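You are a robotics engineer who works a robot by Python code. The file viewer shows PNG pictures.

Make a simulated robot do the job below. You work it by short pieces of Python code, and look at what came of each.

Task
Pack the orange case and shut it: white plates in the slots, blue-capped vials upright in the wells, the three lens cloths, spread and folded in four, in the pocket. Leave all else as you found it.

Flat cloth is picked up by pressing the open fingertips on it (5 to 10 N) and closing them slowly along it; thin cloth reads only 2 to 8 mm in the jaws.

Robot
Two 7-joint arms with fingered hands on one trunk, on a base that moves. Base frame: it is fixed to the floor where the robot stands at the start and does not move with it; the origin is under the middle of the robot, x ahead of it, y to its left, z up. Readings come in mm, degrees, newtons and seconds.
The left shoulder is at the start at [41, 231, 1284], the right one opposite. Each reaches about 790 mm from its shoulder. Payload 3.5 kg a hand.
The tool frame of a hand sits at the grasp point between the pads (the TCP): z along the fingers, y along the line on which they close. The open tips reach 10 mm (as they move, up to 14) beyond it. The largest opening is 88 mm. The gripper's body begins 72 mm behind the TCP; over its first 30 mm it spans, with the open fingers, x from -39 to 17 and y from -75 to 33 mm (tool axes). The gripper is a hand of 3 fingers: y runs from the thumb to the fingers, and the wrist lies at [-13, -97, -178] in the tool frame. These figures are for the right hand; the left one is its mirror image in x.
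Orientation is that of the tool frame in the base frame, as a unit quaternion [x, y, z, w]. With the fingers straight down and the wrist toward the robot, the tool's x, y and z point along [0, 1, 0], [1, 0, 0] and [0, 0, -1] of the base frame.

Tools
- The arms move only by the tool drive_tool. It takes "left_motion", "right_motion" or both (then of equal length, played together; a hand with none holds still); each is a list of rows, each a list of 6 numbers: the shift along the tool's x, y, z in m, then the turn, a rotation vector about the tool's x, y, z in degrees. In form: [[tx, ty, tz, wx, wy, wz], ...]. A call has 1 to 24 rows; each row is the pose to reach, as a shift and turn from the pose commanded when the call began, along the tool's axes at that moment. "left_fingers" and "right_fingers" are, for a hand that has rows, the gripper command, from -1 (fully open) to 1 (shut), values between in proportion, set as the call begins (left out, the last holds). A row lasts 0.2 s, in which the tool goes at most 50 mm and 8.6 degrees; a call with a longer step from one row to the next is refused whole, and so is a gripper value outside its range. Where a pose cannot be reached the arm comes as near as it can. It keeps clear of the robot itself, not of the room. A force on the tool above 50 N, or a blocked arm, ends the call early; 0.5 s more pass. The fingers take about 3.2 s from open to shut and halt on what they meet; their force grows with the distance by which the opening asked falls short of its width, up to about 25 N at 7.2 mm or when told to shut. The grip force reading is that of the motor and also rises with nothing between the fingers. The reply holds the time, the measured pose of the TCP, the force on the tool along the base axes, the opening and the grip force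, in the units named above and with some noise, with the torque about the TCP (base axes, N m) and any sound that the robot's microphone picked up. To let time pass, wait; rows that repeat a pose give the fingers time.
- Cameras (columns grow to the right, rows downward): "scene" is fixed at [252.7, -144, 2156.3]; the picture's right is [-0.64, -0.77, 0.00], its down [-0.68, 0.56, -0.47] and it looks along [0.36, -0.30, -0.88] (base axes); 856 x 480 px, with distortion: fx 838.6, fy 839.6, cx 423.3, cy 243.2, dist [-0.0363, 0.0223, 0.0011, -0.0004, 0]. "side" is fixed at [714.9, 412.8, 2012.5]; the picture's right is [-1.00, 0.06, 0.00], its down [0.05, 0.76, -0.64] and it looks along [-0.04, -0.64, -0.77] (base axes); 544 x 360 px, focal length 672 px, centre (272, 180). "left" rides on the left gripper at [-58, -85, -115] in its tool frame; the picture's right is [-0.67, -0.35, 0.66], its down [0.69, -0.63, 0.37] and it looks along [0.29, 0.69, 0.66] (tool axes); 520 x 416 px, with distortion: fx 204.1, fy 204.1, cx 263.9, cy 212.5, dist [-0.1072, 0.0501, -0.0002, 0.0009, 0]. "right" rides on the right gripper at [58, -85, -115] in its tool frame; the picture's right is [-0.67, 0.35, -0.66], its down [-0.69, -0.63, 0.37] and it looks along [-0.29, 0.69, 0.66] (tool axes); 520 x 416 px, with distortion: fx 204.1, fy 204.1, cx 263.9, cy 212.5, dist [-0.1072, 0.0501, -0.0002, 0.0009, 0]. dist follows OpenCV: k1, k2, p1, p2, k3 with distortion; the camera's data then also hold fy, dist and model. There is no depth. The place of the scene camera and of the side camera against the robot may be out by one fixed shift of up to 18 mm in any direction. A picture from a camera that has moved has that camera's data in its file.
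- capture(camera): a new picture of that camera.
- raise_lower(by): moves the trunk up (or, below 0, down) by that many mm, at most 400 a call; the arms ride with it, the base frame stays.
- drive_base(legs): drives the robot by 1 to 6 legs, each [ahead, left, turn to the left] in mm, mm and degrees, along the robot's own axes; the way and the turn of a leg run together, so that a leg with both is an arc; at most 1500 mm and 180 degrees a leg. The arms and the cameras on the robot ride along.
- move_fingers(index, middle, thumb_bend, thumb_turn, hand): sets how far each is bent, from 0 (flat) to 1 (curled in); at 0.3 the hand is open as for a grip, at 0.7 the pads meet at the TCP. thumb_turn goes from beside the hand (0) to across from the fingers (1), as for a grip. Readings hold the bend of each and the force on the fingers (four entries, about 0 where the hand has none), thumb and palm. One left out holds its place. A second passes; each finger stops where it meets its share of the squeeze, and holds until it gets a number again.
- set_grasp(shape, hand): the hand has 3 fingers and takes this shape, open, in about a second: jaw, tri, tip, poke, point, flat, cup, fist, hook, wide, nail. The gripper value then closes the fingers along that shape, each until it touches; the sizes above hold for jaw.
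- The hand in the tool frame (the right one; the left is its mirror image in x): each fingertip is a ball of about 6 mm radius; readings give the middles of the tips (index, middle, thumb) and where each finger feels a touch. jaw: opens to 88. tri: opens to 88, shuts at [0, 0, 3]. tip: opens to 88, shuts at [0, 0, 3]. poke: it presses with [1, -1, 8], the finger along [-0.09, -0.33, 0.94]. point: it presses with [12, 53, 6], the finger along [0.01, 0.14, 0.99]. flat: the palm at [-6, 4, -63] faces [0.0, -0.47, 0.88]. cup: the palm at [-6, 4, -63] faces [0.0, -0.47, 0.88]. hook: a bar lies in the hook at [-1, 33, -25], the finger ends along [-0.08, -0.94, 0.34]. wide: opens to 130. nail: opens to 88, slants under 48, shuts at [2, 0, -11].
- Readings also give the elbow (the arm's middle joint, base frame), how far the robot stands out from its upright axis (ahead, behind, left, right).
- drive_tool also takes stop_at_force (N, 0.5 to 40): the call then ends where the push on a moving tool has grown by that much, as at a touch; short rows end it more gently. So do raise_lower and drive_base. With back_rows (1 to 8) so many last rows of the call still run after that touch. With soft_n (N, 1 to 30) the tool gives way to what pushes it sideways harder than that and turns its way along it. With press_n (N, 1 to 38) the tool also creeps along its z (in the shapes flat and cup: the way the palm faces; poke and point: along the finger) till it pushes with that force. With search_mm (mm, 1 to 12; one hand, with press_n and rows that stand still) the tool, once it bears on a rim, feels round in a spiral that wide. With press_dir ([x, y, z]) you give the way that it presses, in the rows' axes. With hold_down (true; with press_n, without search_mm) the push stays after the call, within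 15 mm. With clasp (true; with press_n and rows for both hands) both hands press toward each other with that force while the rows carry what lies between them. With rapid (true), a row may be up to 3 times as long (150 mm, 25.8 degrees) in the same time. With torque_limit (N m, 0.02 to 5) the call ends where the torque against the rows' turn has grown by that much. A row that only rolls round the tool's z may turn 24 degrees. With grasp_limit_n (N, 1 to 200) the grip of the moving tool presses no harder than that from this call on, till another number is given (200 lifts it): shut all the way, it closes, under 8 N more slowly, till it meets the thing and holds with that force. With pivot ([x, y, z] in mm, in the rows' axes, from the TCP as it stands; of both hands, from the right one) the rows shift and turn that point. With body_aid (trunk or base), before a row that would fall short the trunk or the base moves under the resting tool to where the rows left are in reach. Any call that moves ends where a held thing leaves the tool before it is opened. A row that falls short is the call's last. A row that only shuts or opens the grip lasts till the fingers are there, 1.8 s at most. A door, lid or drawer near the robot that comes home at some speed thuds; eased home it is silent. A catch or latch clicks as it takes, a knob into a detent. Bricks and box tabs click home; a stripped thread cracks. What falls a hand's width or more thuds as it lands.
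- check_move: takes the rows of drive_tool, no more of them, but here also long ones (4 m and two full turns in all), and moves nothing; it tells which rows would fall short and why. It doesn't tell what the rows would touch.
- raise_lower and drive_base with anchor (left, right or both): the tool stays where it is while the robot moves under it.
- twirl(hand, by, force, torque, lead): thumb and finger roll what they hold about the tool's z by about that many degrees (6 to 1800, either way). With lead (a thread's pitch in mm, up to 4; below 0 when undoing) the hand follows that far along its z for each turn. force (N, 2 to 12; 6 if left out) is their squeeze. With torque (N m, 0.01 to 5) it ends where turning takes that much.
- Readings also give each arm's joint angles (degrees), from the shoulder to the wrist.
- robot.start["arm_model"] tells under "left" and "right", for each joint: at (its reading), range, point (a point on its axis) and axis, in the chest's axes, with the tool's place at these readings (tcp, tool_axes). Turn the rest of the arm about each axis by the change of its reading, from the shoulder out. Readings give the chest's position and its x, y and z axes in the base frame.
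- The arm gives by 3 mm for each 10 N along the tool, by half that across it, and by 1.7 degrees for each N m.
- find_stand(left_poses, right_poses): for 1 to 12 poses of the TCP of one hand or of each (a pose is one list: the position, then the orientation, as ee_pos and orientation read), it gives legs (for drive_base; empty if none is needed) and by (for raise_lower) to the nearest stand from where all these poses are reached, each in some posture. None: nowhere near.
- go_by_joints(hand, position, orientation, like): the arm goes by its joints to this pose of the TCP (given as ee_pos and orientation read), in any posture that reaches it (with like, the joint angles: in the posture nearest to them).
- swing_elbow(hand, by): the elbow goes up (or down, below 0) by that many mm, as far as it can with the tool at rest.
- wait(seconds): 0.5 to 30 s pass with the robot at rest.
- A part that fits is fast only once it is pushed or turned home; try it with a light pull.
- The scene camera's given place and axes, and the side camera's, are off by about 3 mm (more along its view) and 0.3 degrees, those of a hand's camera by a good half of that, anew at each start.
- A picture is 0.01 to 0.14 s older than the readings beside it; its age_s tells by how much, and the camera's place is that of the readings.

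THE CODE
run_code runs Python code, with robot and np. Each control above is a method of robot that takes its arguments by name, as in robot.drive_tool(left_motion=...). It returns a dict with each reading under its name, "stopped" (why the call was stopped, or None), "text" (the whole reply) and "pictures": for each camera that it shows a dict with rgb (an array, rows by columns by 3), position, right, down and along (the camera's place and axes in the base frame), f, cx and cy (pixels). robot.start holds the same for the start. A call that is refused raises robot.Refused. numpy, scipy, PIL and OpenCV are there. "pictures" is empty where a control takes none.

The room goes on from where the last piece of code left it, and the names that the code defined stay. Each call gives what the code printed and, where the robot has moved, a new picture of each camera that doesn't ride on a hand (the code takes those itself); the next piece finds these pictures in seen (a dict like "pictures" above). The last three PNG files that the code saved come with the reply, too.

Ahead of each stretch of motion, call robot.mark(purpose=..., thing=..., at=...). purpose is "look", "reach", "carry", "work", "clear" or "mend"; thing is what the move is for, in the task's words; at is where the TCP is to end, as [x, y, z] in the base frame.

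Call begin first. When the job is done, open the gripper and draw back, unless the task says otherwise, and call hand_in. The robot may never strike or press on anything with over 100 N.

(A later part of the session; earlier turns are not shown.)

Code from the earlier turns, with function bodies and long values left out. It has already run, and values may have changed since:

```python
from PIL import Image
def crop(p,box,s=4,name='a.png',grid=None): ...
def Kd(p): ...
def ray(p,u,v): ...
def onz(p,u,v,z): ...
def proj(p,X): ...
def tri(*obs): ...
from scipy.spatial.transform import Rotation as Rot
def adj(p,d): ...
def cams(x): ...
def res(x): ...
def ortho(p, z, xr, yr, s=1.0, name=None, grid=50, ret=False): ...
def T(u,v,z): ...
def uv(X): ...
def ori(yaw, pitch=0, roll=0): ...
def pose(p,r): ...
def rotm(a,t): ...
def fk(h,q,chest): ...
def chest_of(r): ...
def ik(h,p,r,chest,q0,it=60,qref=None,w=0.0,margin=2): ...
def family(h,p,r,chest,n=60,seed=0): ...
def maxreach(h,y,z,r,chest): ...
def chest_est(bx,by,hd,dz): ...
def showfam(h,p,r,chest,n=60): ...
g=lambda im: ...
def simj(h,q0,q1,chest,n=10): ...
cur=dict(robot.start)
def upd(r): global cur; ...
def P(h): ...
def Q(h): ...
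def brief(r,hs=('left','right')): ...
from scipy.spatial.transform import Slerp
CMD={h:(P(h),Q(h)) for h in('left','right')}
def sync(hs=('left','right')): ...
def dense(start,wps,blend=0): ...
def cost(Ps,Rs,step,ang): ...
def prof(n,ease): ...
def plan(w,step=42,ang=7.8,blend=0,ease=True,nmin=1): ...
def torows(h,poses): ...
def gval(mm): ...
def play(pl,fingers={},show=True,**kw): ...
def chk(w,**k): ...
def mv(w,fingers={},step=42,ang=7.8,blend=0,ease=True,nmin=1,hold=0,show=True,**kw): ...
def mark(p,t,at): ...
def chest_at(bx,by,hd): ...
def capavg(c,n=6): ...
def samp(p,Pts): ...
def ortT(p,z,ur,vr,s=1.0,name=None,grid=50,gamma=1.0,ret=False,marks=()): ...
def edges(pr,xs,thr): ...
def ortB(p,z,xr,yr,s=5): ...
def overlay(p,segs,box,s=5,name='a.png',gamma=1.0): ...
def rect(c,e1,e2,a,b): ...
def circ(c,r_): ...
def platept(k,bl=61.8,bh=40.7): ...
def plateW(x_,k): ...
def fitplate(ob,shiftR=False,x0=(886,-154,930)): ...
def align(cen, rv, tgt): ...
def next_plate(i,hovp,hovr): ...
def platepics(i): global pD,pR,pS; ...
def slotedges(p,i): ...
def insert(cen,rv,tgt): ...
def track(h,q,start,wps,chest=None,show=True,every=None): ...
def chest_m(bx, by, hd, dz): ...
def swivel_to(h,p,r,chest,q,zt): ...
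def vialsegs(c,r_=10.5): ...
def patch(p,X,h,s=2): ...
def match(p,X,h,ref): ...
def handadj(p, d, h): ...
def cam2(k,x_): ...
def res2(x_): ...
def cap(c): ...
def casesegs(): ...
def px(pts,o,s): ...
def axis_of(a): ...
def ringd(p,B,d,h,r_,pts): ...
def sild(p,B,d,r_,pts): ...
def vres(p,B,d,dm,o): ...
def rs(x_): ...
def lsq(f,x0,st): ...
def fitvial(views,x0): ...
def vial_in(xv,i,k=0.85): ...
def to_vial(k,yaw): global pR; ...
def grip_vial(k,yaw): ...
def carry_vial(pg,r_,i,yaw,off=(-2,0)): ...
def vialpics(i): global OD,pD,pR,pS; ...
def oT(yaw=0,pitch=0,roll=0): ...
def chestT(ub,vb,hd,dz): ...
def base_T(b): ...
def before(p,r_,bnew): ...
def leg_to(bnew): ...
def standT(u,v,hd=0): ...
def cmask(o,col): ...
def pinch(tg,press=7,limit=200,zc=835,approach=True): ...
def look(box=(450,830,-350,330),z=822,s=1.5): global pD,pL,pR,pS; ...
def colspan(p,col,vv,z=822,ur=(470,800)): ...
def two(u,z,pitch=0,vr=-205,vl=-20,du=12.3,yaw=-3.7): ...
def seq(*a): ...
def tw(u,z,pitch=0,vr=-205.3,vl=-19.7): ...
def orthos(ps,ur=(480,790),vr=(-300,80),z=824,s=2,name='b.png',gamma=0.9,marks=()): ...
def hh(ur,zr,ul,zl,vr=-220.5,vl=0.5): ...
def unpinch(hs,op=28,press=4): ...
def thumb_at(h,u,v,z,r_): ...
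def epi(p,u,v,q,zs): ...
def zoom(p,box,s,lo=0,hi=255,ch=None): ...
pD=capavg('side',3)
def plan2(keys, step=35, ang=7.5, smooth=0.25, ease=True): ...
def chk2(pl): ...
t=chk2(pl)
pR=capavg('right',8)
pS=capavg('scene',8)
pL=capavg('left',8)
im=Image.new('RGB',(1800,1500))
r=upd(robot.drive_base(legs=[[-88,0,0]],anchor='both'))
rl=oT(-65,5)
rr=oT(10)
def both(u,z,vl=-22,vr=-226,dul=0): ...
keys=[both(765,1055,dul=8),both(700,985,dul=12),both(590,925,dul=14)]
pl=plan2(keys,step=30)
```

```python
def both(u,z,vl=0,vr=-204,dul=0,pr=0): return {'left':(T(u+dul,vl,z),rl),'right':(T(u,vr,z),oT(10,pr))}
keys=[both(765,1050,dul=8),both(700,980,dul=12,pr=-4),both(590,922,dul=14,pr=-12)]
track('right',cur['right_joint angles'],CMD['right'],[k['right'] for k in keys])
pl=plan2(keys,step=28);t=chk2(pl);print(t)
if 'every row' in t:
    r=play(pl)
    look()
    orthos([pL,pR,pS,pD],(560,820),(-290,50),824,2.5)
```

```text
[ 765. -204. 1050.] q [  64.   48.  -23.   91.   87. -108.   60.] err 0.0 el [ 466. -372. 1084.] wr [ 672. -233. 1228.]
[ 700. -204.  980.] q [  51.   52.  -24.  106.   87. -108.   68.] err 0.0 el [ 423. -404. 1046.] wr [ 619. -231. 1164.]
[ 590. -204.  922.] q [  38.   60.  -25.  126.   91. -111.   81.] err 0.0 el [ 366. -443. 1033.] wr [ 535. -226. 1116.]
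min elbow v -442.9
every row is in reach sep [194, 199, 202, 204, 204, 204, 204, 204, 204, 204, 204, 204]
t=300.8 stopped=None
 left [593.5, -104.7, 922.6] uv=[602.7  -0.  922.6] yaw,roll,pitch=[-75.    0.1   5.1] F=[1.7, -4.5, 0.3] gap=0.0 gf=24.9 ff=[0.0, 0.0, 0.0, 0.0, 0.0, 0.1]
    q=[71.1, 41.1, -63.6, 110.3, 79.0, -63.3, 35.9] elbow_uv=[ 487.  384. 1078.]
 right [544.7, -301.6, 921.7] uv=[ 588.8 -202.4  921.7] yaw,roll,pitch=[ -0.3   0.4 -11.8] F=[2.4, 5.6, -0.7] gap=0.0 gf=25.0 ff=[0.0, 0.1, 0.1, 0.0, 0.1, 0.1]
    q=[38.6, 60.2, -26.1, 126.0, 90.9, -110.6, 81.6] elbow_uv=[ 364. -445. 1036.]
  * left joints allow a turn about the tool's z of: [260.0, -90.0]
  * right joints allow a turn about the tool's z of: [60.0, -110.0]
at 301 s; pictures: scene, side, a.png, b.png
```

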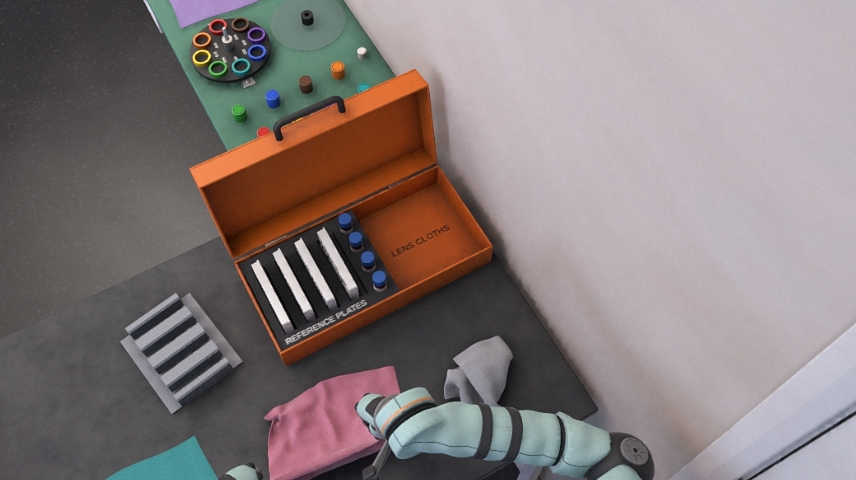

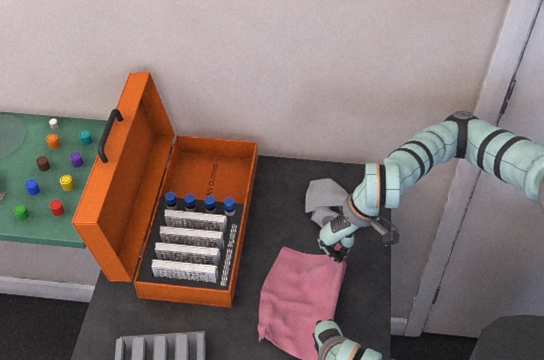

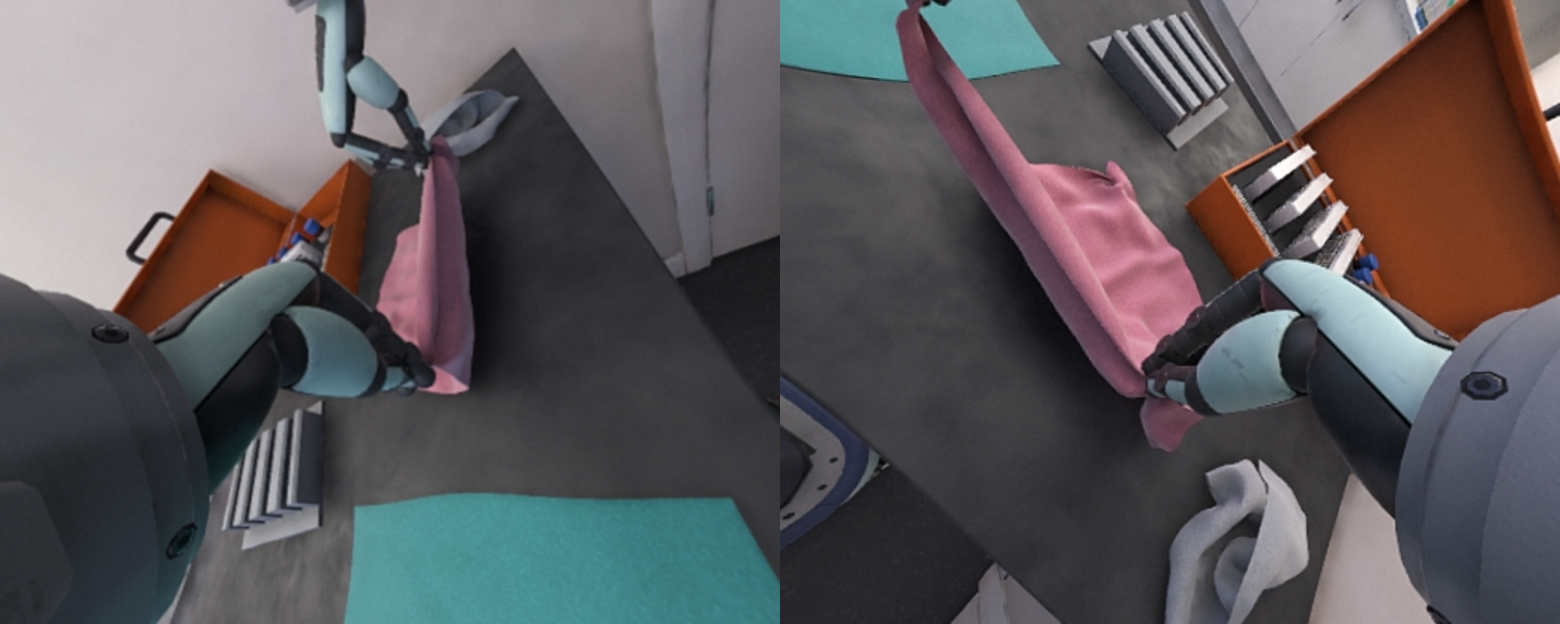

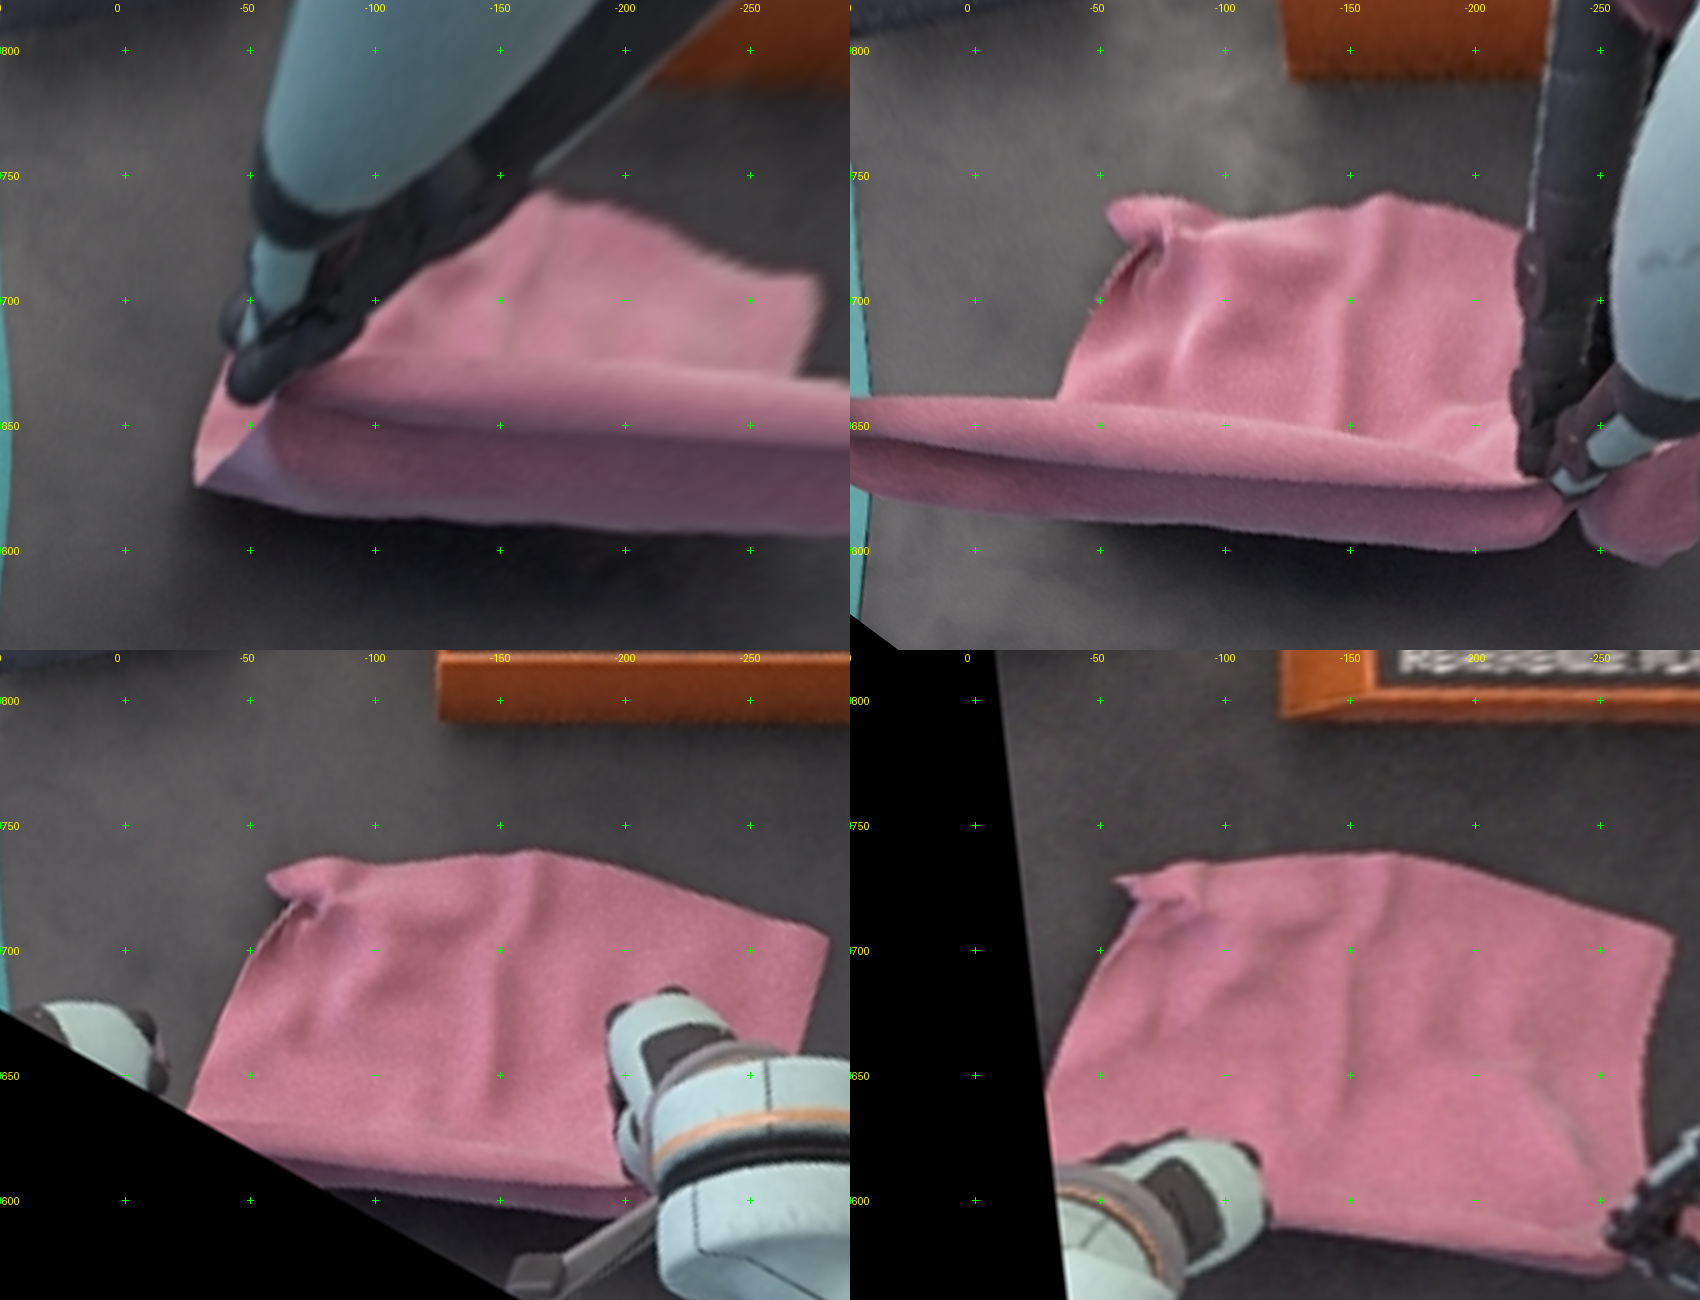

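```python
keys=[{'left':(T(560,-2,885),rl),'right':(T(545,-200,885),oT(10,-18))},{'left':(T(522,-2,840),rl),'right':(T(506,-200,840),oT(10,-22))}]
for h in ('left','right'): track(h,cur[h+'_joint angles'],CMD[h],[k[h] for k in keys])
q1=swivel_to('right',*CMD['right'],chest_of(cur),cur['right_joint angles'],1000)
track('right',q1,CMD['right'],[k['right'] for k in keys])
pl=plan2(keys,step=25);t=chk2(pl);print(t)
zoom(pR,(190,90,250,150),14,10,220).save('a.png')
```

```text
[560.  -2. 885.] q [ 65.  40. -66. 116.  68. -64.  43.] err 0.1 el [ 475.  388. 1046.] wr [ 524.  105. 1054.]
[522.  -2. 840.] q [ 57.  38. -69. 119.  57. -65.  46.] err 0.0 el [ 453.  390. 1008.] wr [ 486.  105. 1009.]
min elbow v 382.7
[ 545. -200.  885.] q [  34.   61.  -30.  129.   91. -112.   84.] err 0.1 el [ 348. -448. 1025.] wr [ 511. -219. 1084.]
[ 506. -200.  840.] q [  27.   59.  -32.  131.   85. -110.   84.] err 0.0 el [ 321. -449. 1005.] wr [ 485. -216. 1041.]
min elbow v -449.2
[ 545. -200.  885.] q [  30.   54.  -23.  129.   92. -121.   85.] err 0.0 el [ 340. -432.  993.] wr [ 511. -219. 1084.]
[ 506. -200.  840.] q [  22.   52.  -25.  131.   86. -119.   84.] err 0.0 el [ 308. -431.  971.] wr [ 485. -216. 1041.]
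min elbow v -431.9
every row is in reach sep [203, 200, 199, 198, 198, 198]
at 301 s; pictures: scene, side, a.png
```

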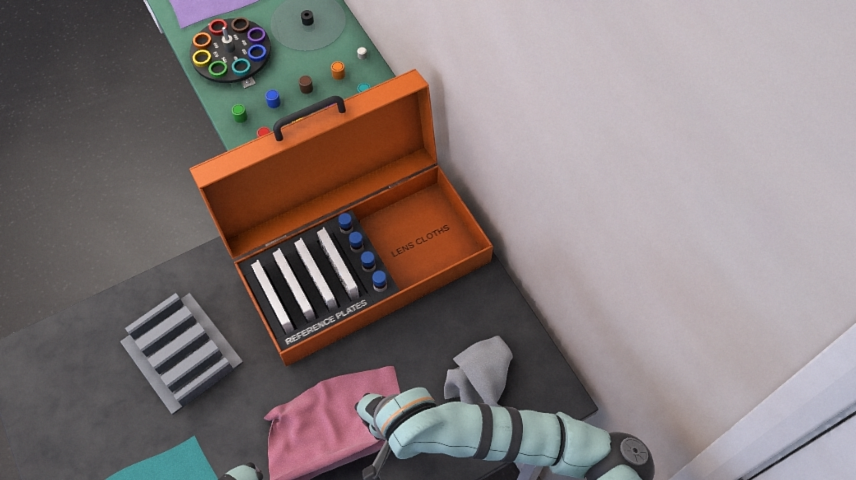

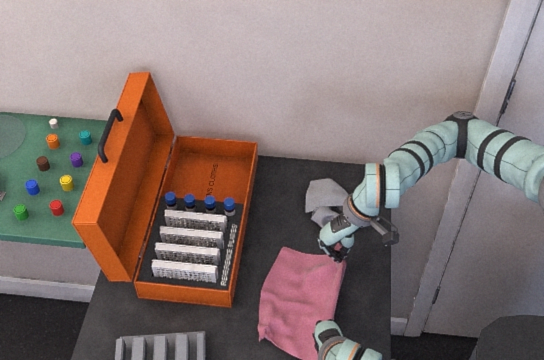

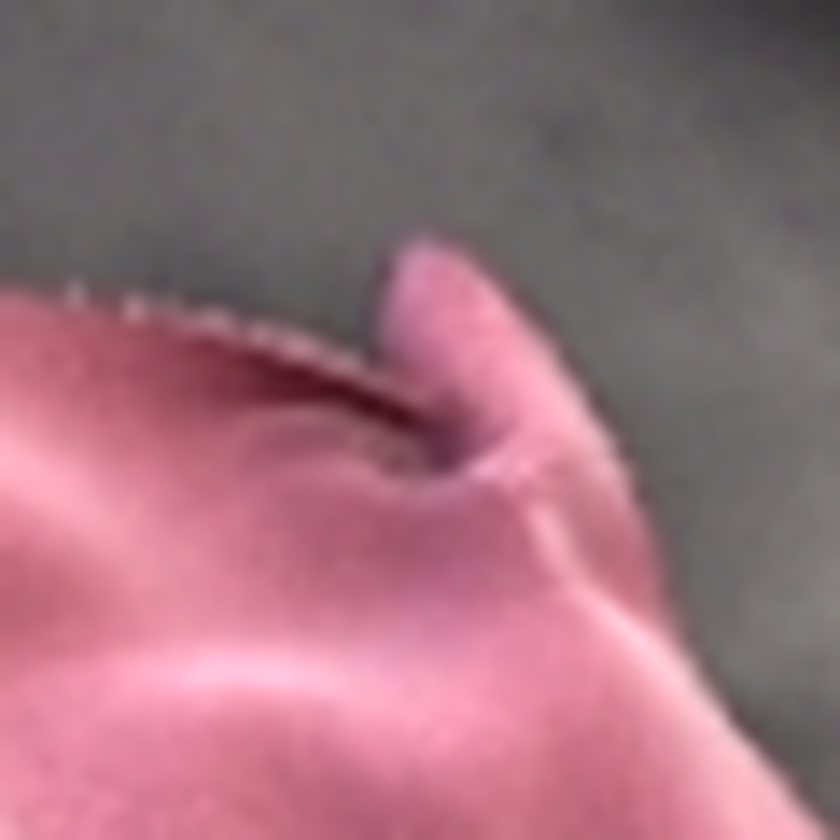

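```python
mark('mend','pink lens cloth',T(506,-200,840))
r=play(pl,show=False)
r=play({h:[CMD[h]]*5 for h in ('left','right')},{'left':gval(27),'right':gval(27)})
keys=[{'left':(T(524,8,875),rl),'right':(T(508,-200,875),oT(10,-20))},{'left':(T(640,-50,900),oT(-35)),'right':(T(630,-245,900),oT(0,-5))},{'left':(T(700,-78,880),oT(-20)),'right':(T(682,-262,880),oT(-8))}]
for h in ('left','right'): track(h,cur[h+'_joint angles'],CMD[h],[k[h] for k in keys])
pl=plan2(keys,step=38);t=chk2(pl);print(t)
if 'every row' in t:
    r=play(pl)
    look()
    orthos([pL,pR,pS,pD],(460,780),(-310,30),824,2.5)
```

```text
t=305.0 stopped=None
 left [512.9, -91.9, 840.0] uv=[521.1  -1.4 840. ] yaw,roll,pitch=[-74.9   0.1   5. ] F=[3.7, -1.3, -1.4] gap=28.8 gf=0.2 ff=[0.1, 0.0, 0.0, 0.0, 0.0, 0.0]
    q=[57.4, 38.3, -69.3, 120.5, 57.3, -65.2, 47.0] elbow_uv=[ 451.  391. 1008.]
 right [462.4, -284.3, 840.1] uv=[ 504.7 -199.7  840.1] yaw,roll,pitch=[  0.2  -0.  -22.1] F=[-0.5, 0.0, 1.9] gap=28.0 gf=0.2 ff=[0.0, 0.1, 0.1, 0.0, 0.0, 0.1]
    q=[27.3, 59.8, -32.8, 132.1, 85.7, -110.3, 85.3] elbow_uv=[ 321. -451. 1006.]
  * left_mean force: [3.82, -2.22, -1.0]
  * right_mean force: [0.06, 0.44, 1.84]
  * left joints allow a turn about the tool's z of: [270.0, -90.0]
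  * right joints allow a turn about the tool's z of: [50.0, -130.0]
[524.   8. 875.] q [ 61.  41. -67. 124.  63. -67.  48.] err 0.0 el [ 462.  401. 1032.] wr [ 488.  115. 1044.]
[640. -50. 900.] q [ 74.  23. -65.  96.  66. -85.  75.] err 0.0 el [ 505.  295. 1056.] wr [ 568.   16. 1078.]
[700. -78. 880.] q [ 77.  12. -65.  74.  61. -84.  82.] err 0.2 el [ 505.  233. 1058.] wr [ 613.  -33. 1058.]
min elbow v 233.3
[ 508. -200.  875.] q [  30.   63.  -30.  135.   91. -112.   88.] err 0.1 el [ 330. -458. 1027.] wr [ 480. -218. 1075.]
[ 630. -245.  900.] q [  32.   58.  -22.  120.   76. -102.   77.] err 0.0 el [ 343. -445. 1015.] wr [ 549. -258. 1086.]
[ 682. -262.  880.] q [ 34.  53. -23. 110.  63. -96.  77.] err 0.0 el [ 356. -424.  996.] wr [ 584. -261. 1058.]
min elbow v -457.7
every row is in reach sep [203, 205, 204, 201, 198, 194, 190, 186, 184]
t=307.3 stopped=None
 left [674.4, -198.0, 879.9] uv=[698.5 -77.9 879.9] yaw,roll,pitch=[-30.1   0.1  -0.4] F=[0.6, 0.3, -0.6] gap=28.8 gf=0.0 ff=[0.1, 0.0, 0.0, 0.0, 0.0, 0.0]
    q=[76.7, 12.7, -64.2, 75.9, 60.9, -85.4, 82.5] elbow_uv=[ 504.  236. 1057.]
 right [625.2, -376.5, 880.4] uv=[ 681.1 -262.2  880.4] yaw,roll,pitch=[-17.8  -0.2  -0.3] F=[-0.4, 0.4, 0.7] gap=28.0 gf=0.1 ff=[0.0, 0.0, 0.1, 0.1, 0.0, 0.0]
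    q=[33.9, 53.2, -23.2, 110.6, 63.4, -97.2, 77.5] elbow_uv=[ 356. -427.  998.]
  * left joints allow a turn about the tool's z of: [90.0, -60.0]
  * right joints allow a turn about the tool's z of: [50.0, -170.0]
at 307 s; pictures: scene, side, a.png, b.png
```

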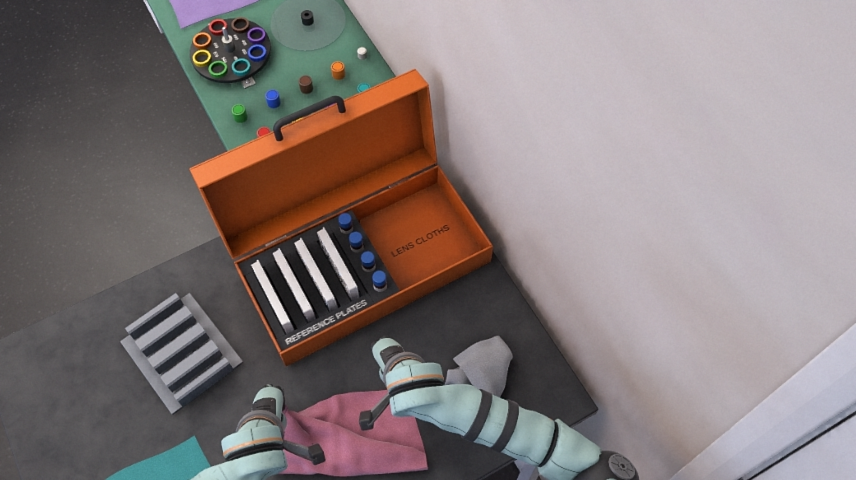

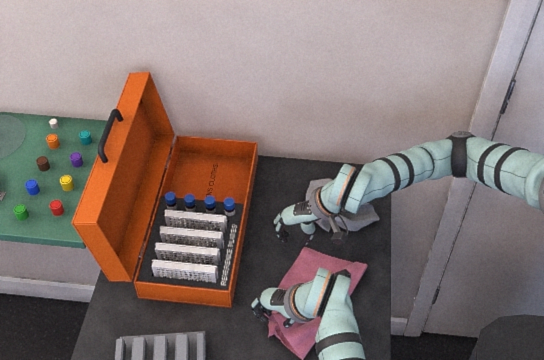

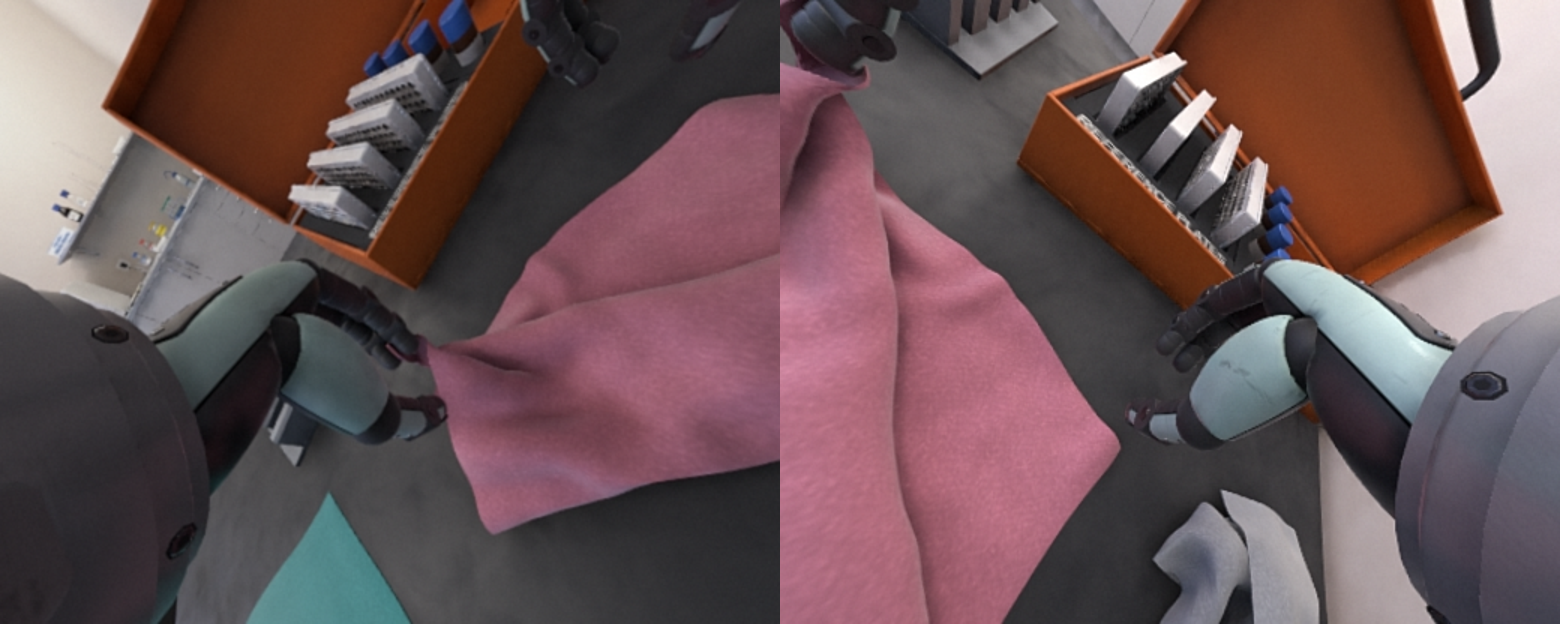

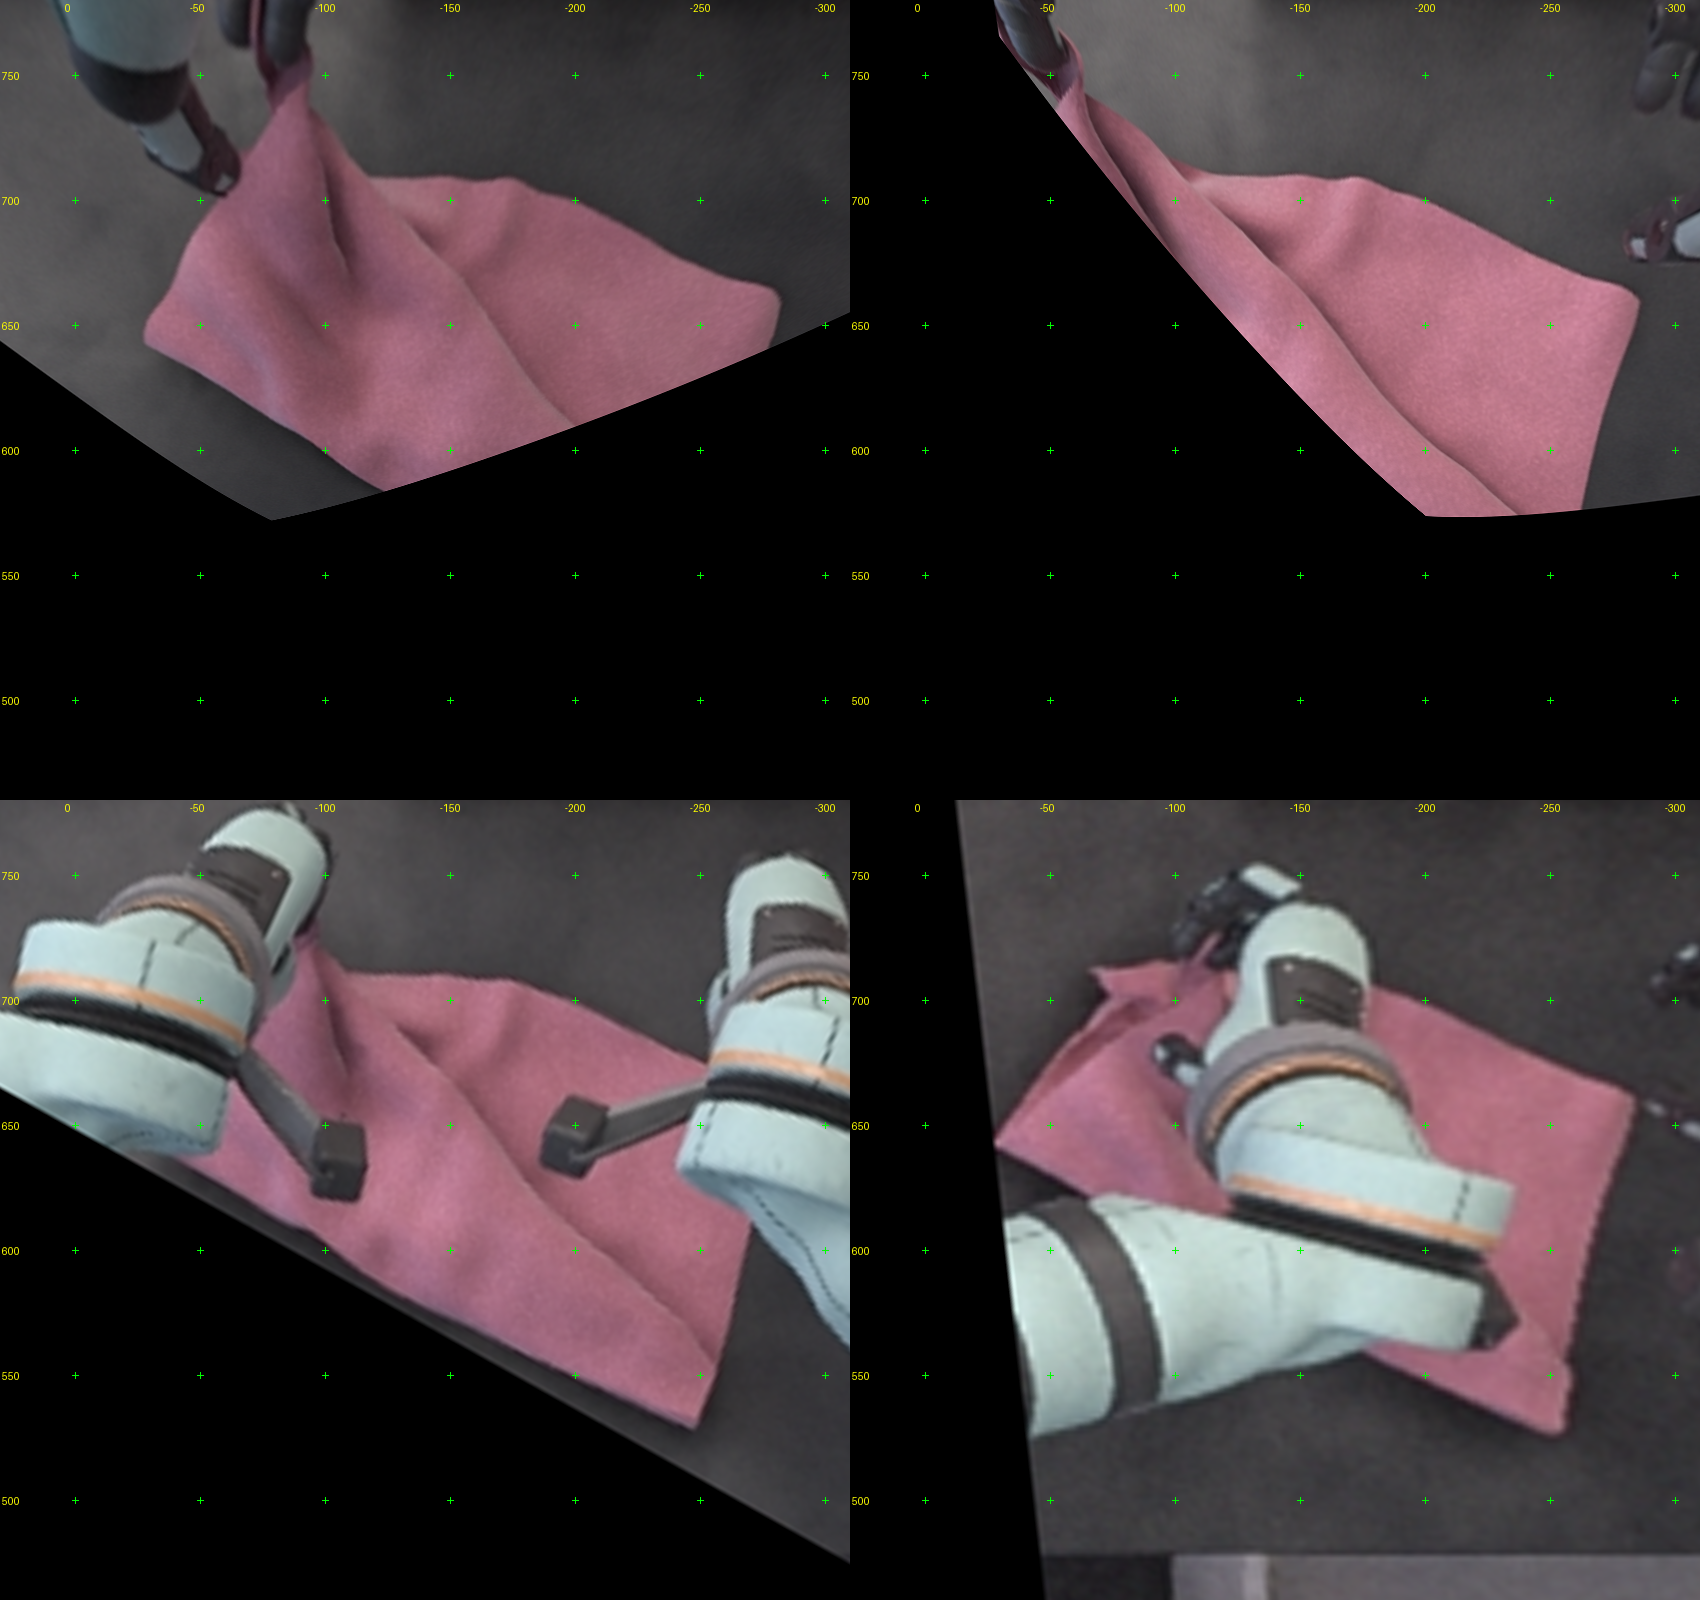

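```python
mark('mend','pink lens cloth',T(500,-5,850))
wl=[(T(620,-45,905),oT(-30)),(T(505,0,852),oT(-45))]
track('left',cur['left_joint angles'],CMD['left'],wl)
print(chk({'left':wl},blend=30))
r=mv({'left':wl},blend=30,step=32)
print(cur['left_bend'])
r=upd(robot.move_fingers(index=0.35,middle=0.62,hand='left'));brief(r,['left']);print(r['left_fingertips'])
look()
```

```text
[620. -45. 905.] q [ 73.  24. -64. 102.  66. -94.  87.] err 0.2 el [ 503.  297. 1050.] wr [ 542.   14. 1083.]
[505.  -0. 852.] q [ 60.  33. -72. 125.  56. -90.  83.] err 0.2 el [ 466.  363. 1008.] wr [ 445.   77. 1030.]
min elbow v 233.1
every row is in reach
t=309.7 stopped=None
 left [496.2, -86.8, 852.0] uv=[503.7   0.7 852. ] yaw,roll,pitch=[-54.8   0.2   0.2] F=[3.9, -3.2, -2.0] gap=28.8 gf=0.1 ff=[0.0, 0.0, 0.0, 0.0, 0.0, 0.0]
    q=[60.4, 33.5, -72.2, 126.3, 55.9, -90.7, 83.4] elbow_uv=[ 464.  364. 1010.]
  * left joints allow a turn about the tool's z of: [300.0, -50.0]
[0.58, 0.58, 0.56, 1.0]
t=310.8 stopped=None
 left [496.3, -87.3, 851.7] uv=[503.9   0.2 851.7] yaw,roll,pitch=[-54.8   0.2   0.1] F=[3.9, -2.7, -2.1] gap=50.4 gf=0.0 ff=[0.0, 0.0, 0.1, 0.0, 0.1, 0.1]
    q=[60.5, 33.4, -72.2, 126.1, 56.0, -90.6, 83.4] elbow_uv=[ 464.  364. 1010.]
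  * left_mean force: [3.89, -2.66, -2.08]
  * right_mean force: [-1.17, 1.25, -0.66]
[[-4.6, 45.2, 3.9], [9.1, 15.1, 2.4], [-0.4, -20.0, 2.4]]
at 311 s; pictures: scene, side, a.png
```

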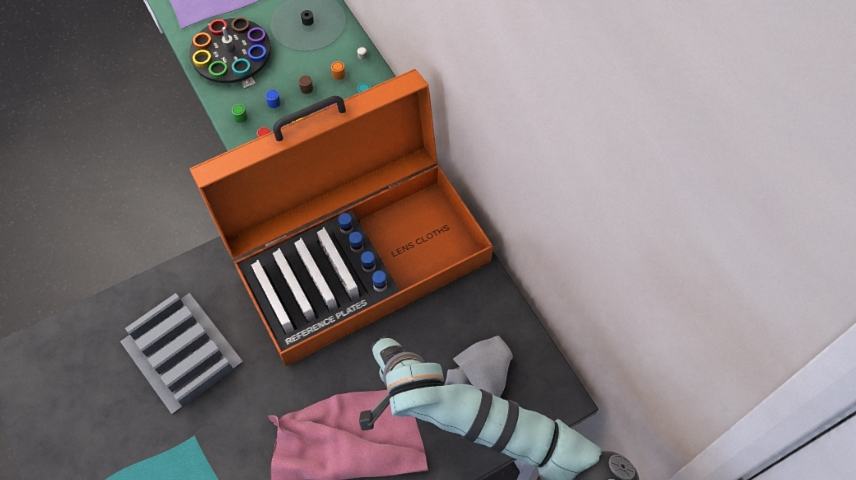

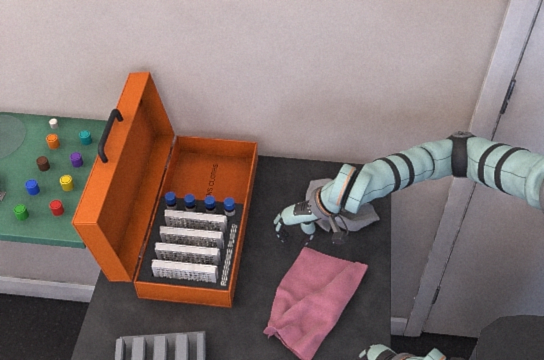

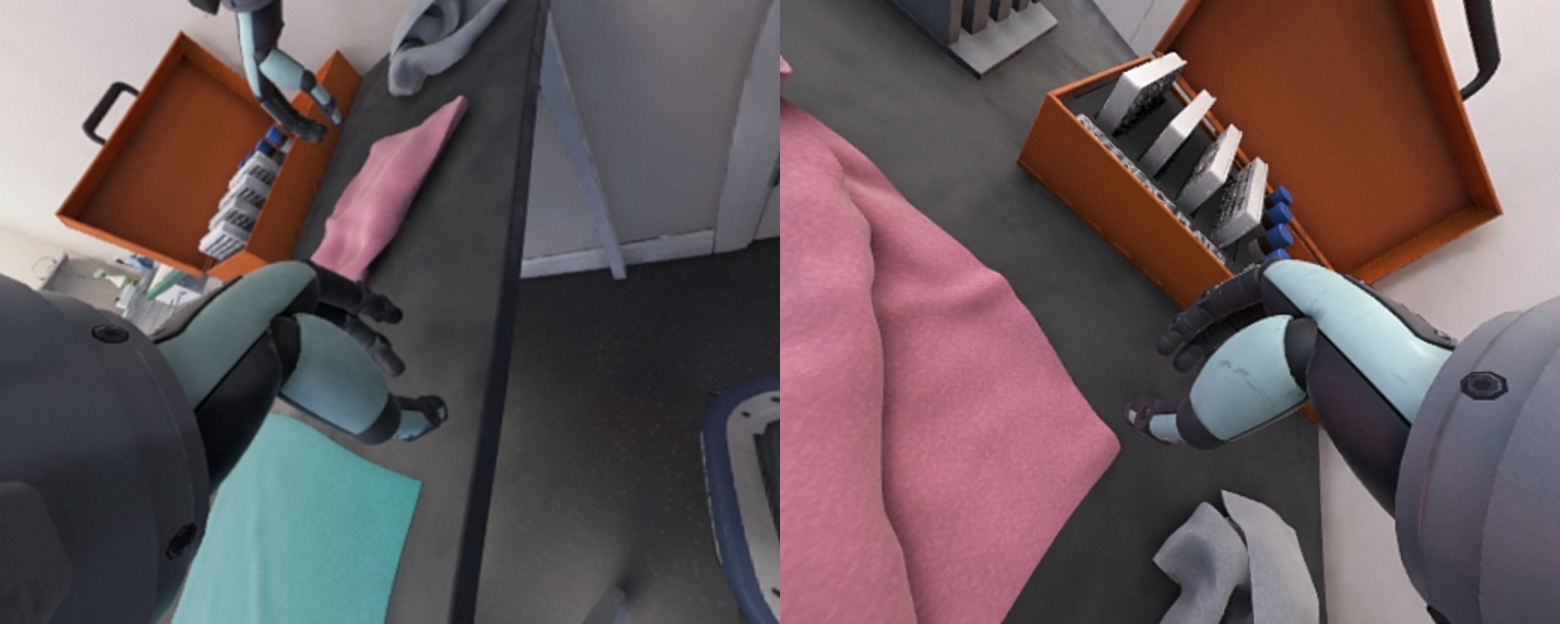

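```python
pS=capavg('scene',6);pD=capavg('side',6)
orthos([pS,pD],(500,760),(-310,0),824,3)
```

```text
at 311 s; pictures: b.png
```

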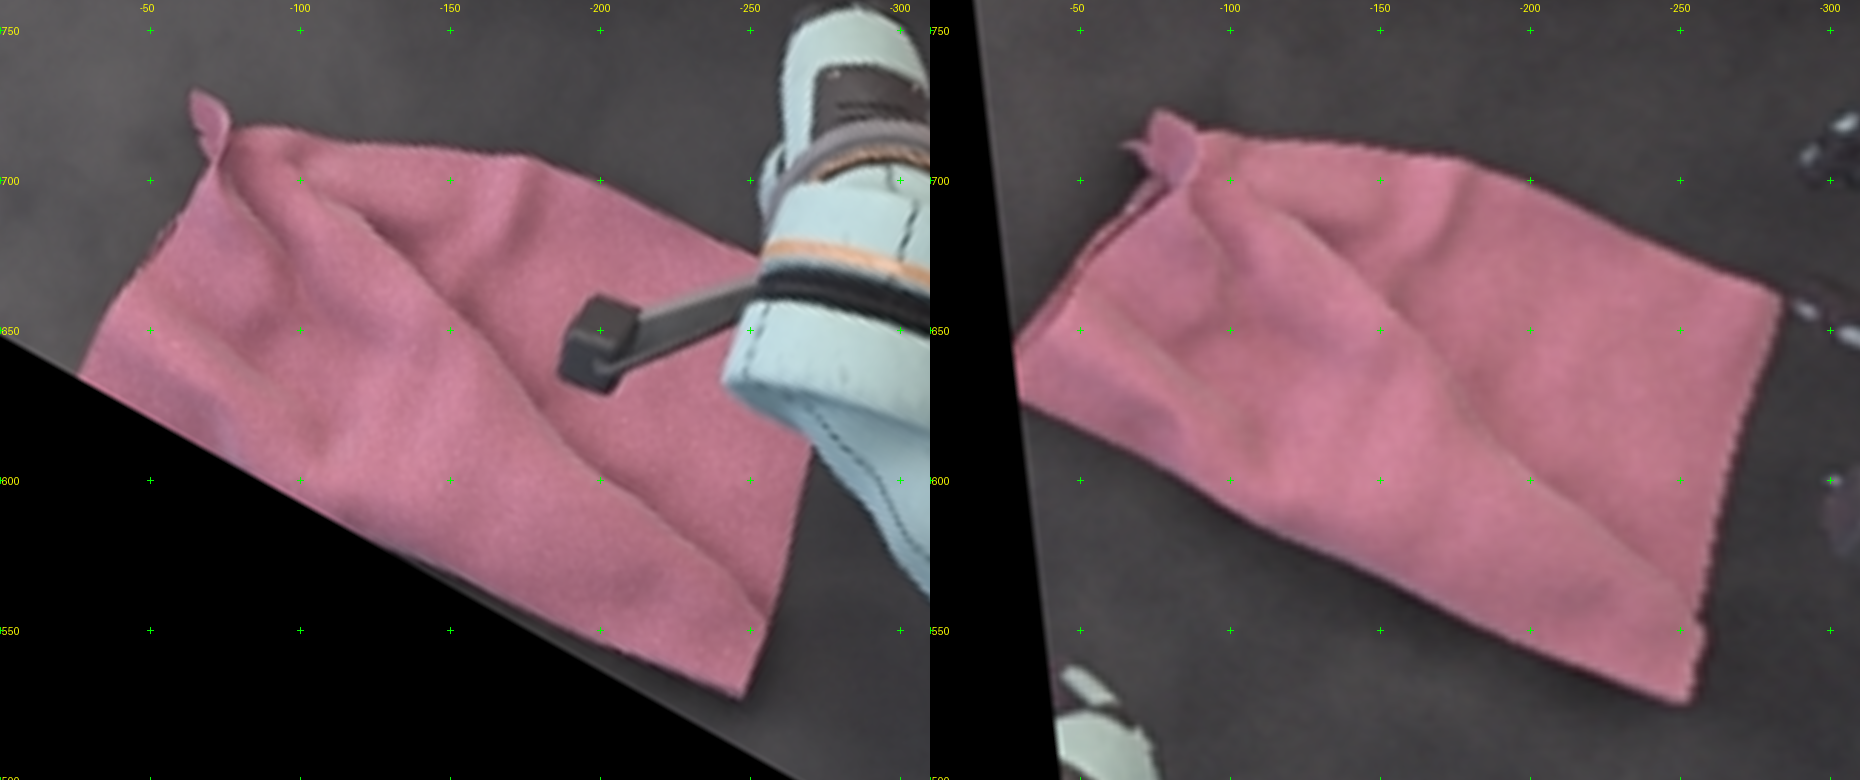

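```python
mark('mend','pink lens cloth',T(728,-35,862))
wl=[(T(600,15,890),oT(-65,8)),(T(728,-35,862),oT(-85,22))]
track('left',cur['left_joint angles'],CMD['left'],wl)
t=chk({'left':wl},blend=30);print(t)
if 'every row' in t:
    r=mv({'left':wl},{'left':gval(27)},blend=40,step=38)
    pL=capavg('left',6);pS=capavg('scene',4);pD=capavg('side',4);pR=capavg('right',4)
    zoom({'rgb':g(pL['rgb'])},(200,130,420,330),5).save('a.png')
```

```text
[600.  15. 890.] q [ 68.  44. -68. 111.  72. -53.  33.] err 0.0 el [ 475.  404. 1067.] wr [ 560.  130. 1053.]
[728. -35. 862.] q [ 69.  20. -54.  52. 127. -58. -52.] err 0.1 el [ 494.  286. 1030.] wr [727. 122. 991.]
min elbow v 285.8
every row is in reach
t=313.5 stopped=None
 left [708.8, -160.5, 862.2] uv=[725.9 -35.  862.2] yaw,roll,pitch=[-94.9   0.2  22. ] F=[1.2, -1.4, -0.4] gap=26.8 gf=0.0 ff=[0.0, 0.1, 0.0, 0.0, 0.0, 0.1]
    q=[67.6, 20.8, -53.2, 55.6, 125.3, -57.0, -50.3] elbow_uv=[ 492.  293. 1028.]
  * left joints allow a turn about the tool's z of: [20.0, -20.0]
at 314 s; pictures: scene, side, a.png
```

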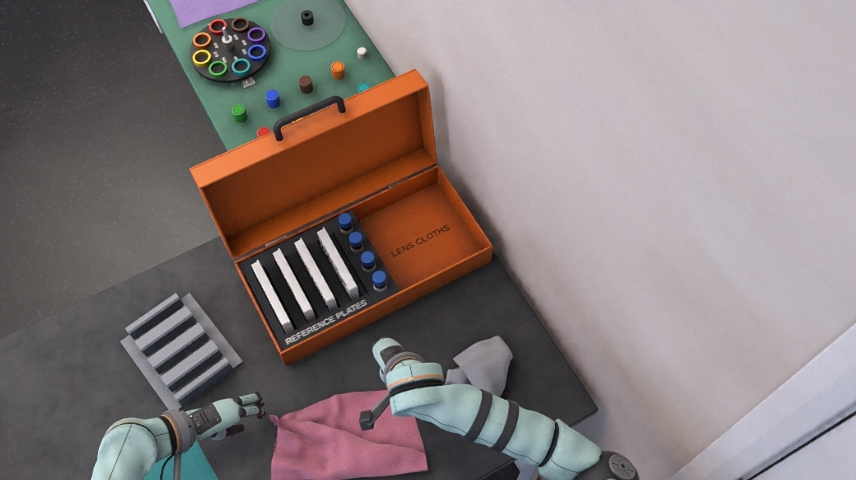

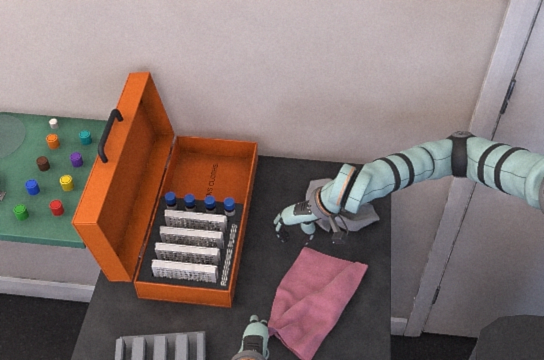

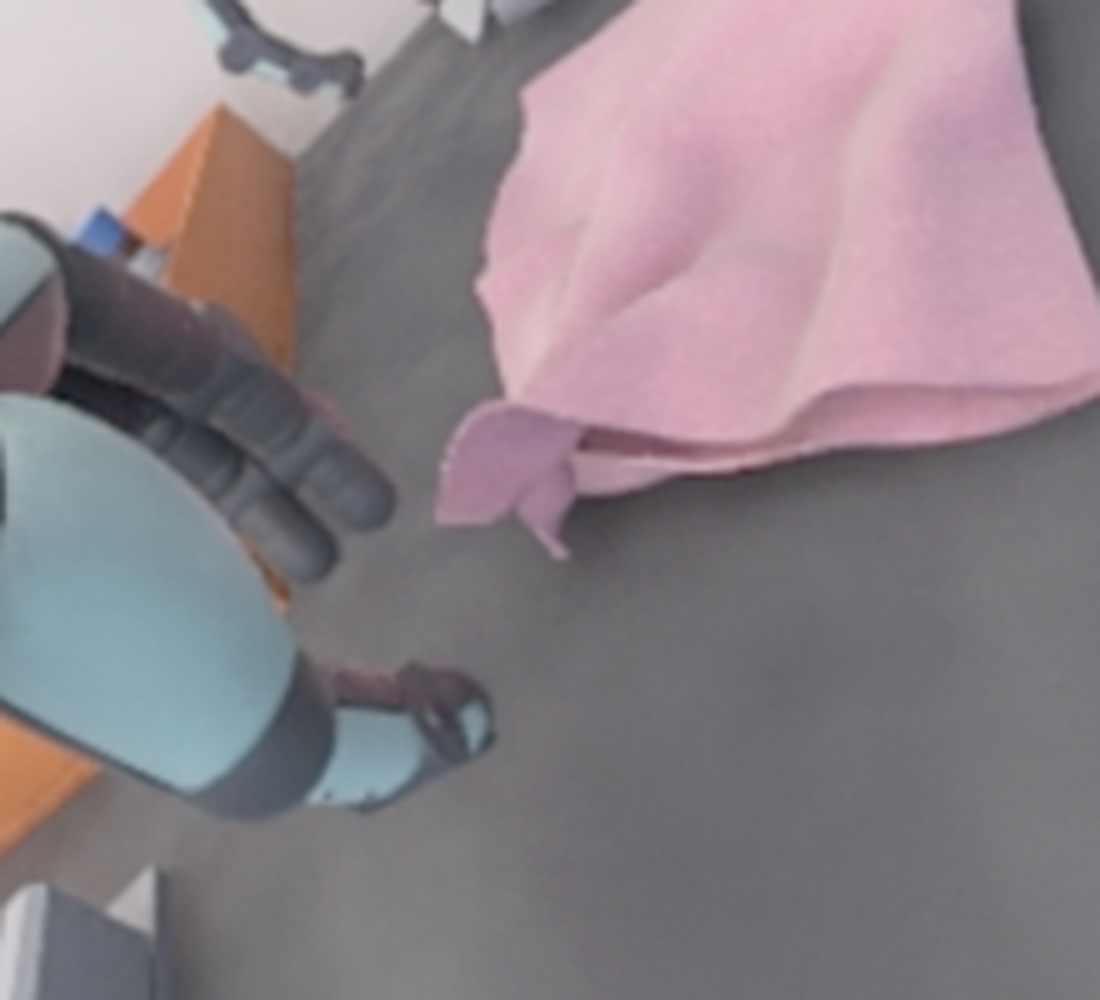

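```python
a=crop({'rgb':g(pS['rgb'])},(255,400,300,445),14,None,5);b=crop({'rgb':g(pL['rgb'])},(275,195,345,258),10,None,10);c=crop({'rgb':g(pR['rgb'])},(0,20,60,83),10,None,10)
im=Image.new('RGB',(1930,630));im.paste(a,(0,0));im.paste(b,(630,0));im.paste(c,(1330,0));im.save('a.png')
for pt in [(287.5,234),(313.5,241),(300,210.5)]:
    print(pt)
    for l in epi(pL,*pt,[pS,pR],(860,850,840,830,822)): print('  ',l)
```

```text
(287.5, 234)
   (860, [711.0, -43.0], [[256.4, 425.8], [-269.5, -158.6]])
   (850, [718.0, -59.0], [[265.1, 418.8], [-54.3, -1.8]])
   (840, [725.0, -75.0], [[273.6, 411.8], [29.1, 60.1]])
   (830, [732.0, -91.0], [[281.8, 405.1], [72.3, 93.3]])
   (822, [738.0, -104.0], [[288.3, 399.8], [95.6, 111.7]])
(313.5, 241)
   (860, [693.0, -17.0], [[245.9, 444.0], [-1829.4, -1094.8]])
   (850, [697.0, -30.0], [[253.4, 439.0], [-630.4, -319.5]])
   (840, [702.0, -42.0], [[260.8, 434.1], [-236.8, -69.8]])
   (830, [707.0, -55.0], [[268.0, 429.3], [-80.7, 29.4]])
   (822, [710.0, -66.0], [[273.6, 425.6], [-17.8, 70.4]])
(300, 210.5)
   (860, [694.0, -57.0], [[269.2, 430.4], [-248.3, -92.8]])
   (850, [700.0, -75.0], [[279.4, 423.8], [-44.1, 41.8]])
   (840, [704.0, -94.0], [[289.4, 417.4], [33.8, 95.5]])
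   (830, [709.0, -112.0], [[299.1, 411.1], [75.2, 126.2]])
   (822, [713.0, -126.0], [[306.8, 406.2], [98.4, 144.2]])
at 314 s; pictures: a.png
```

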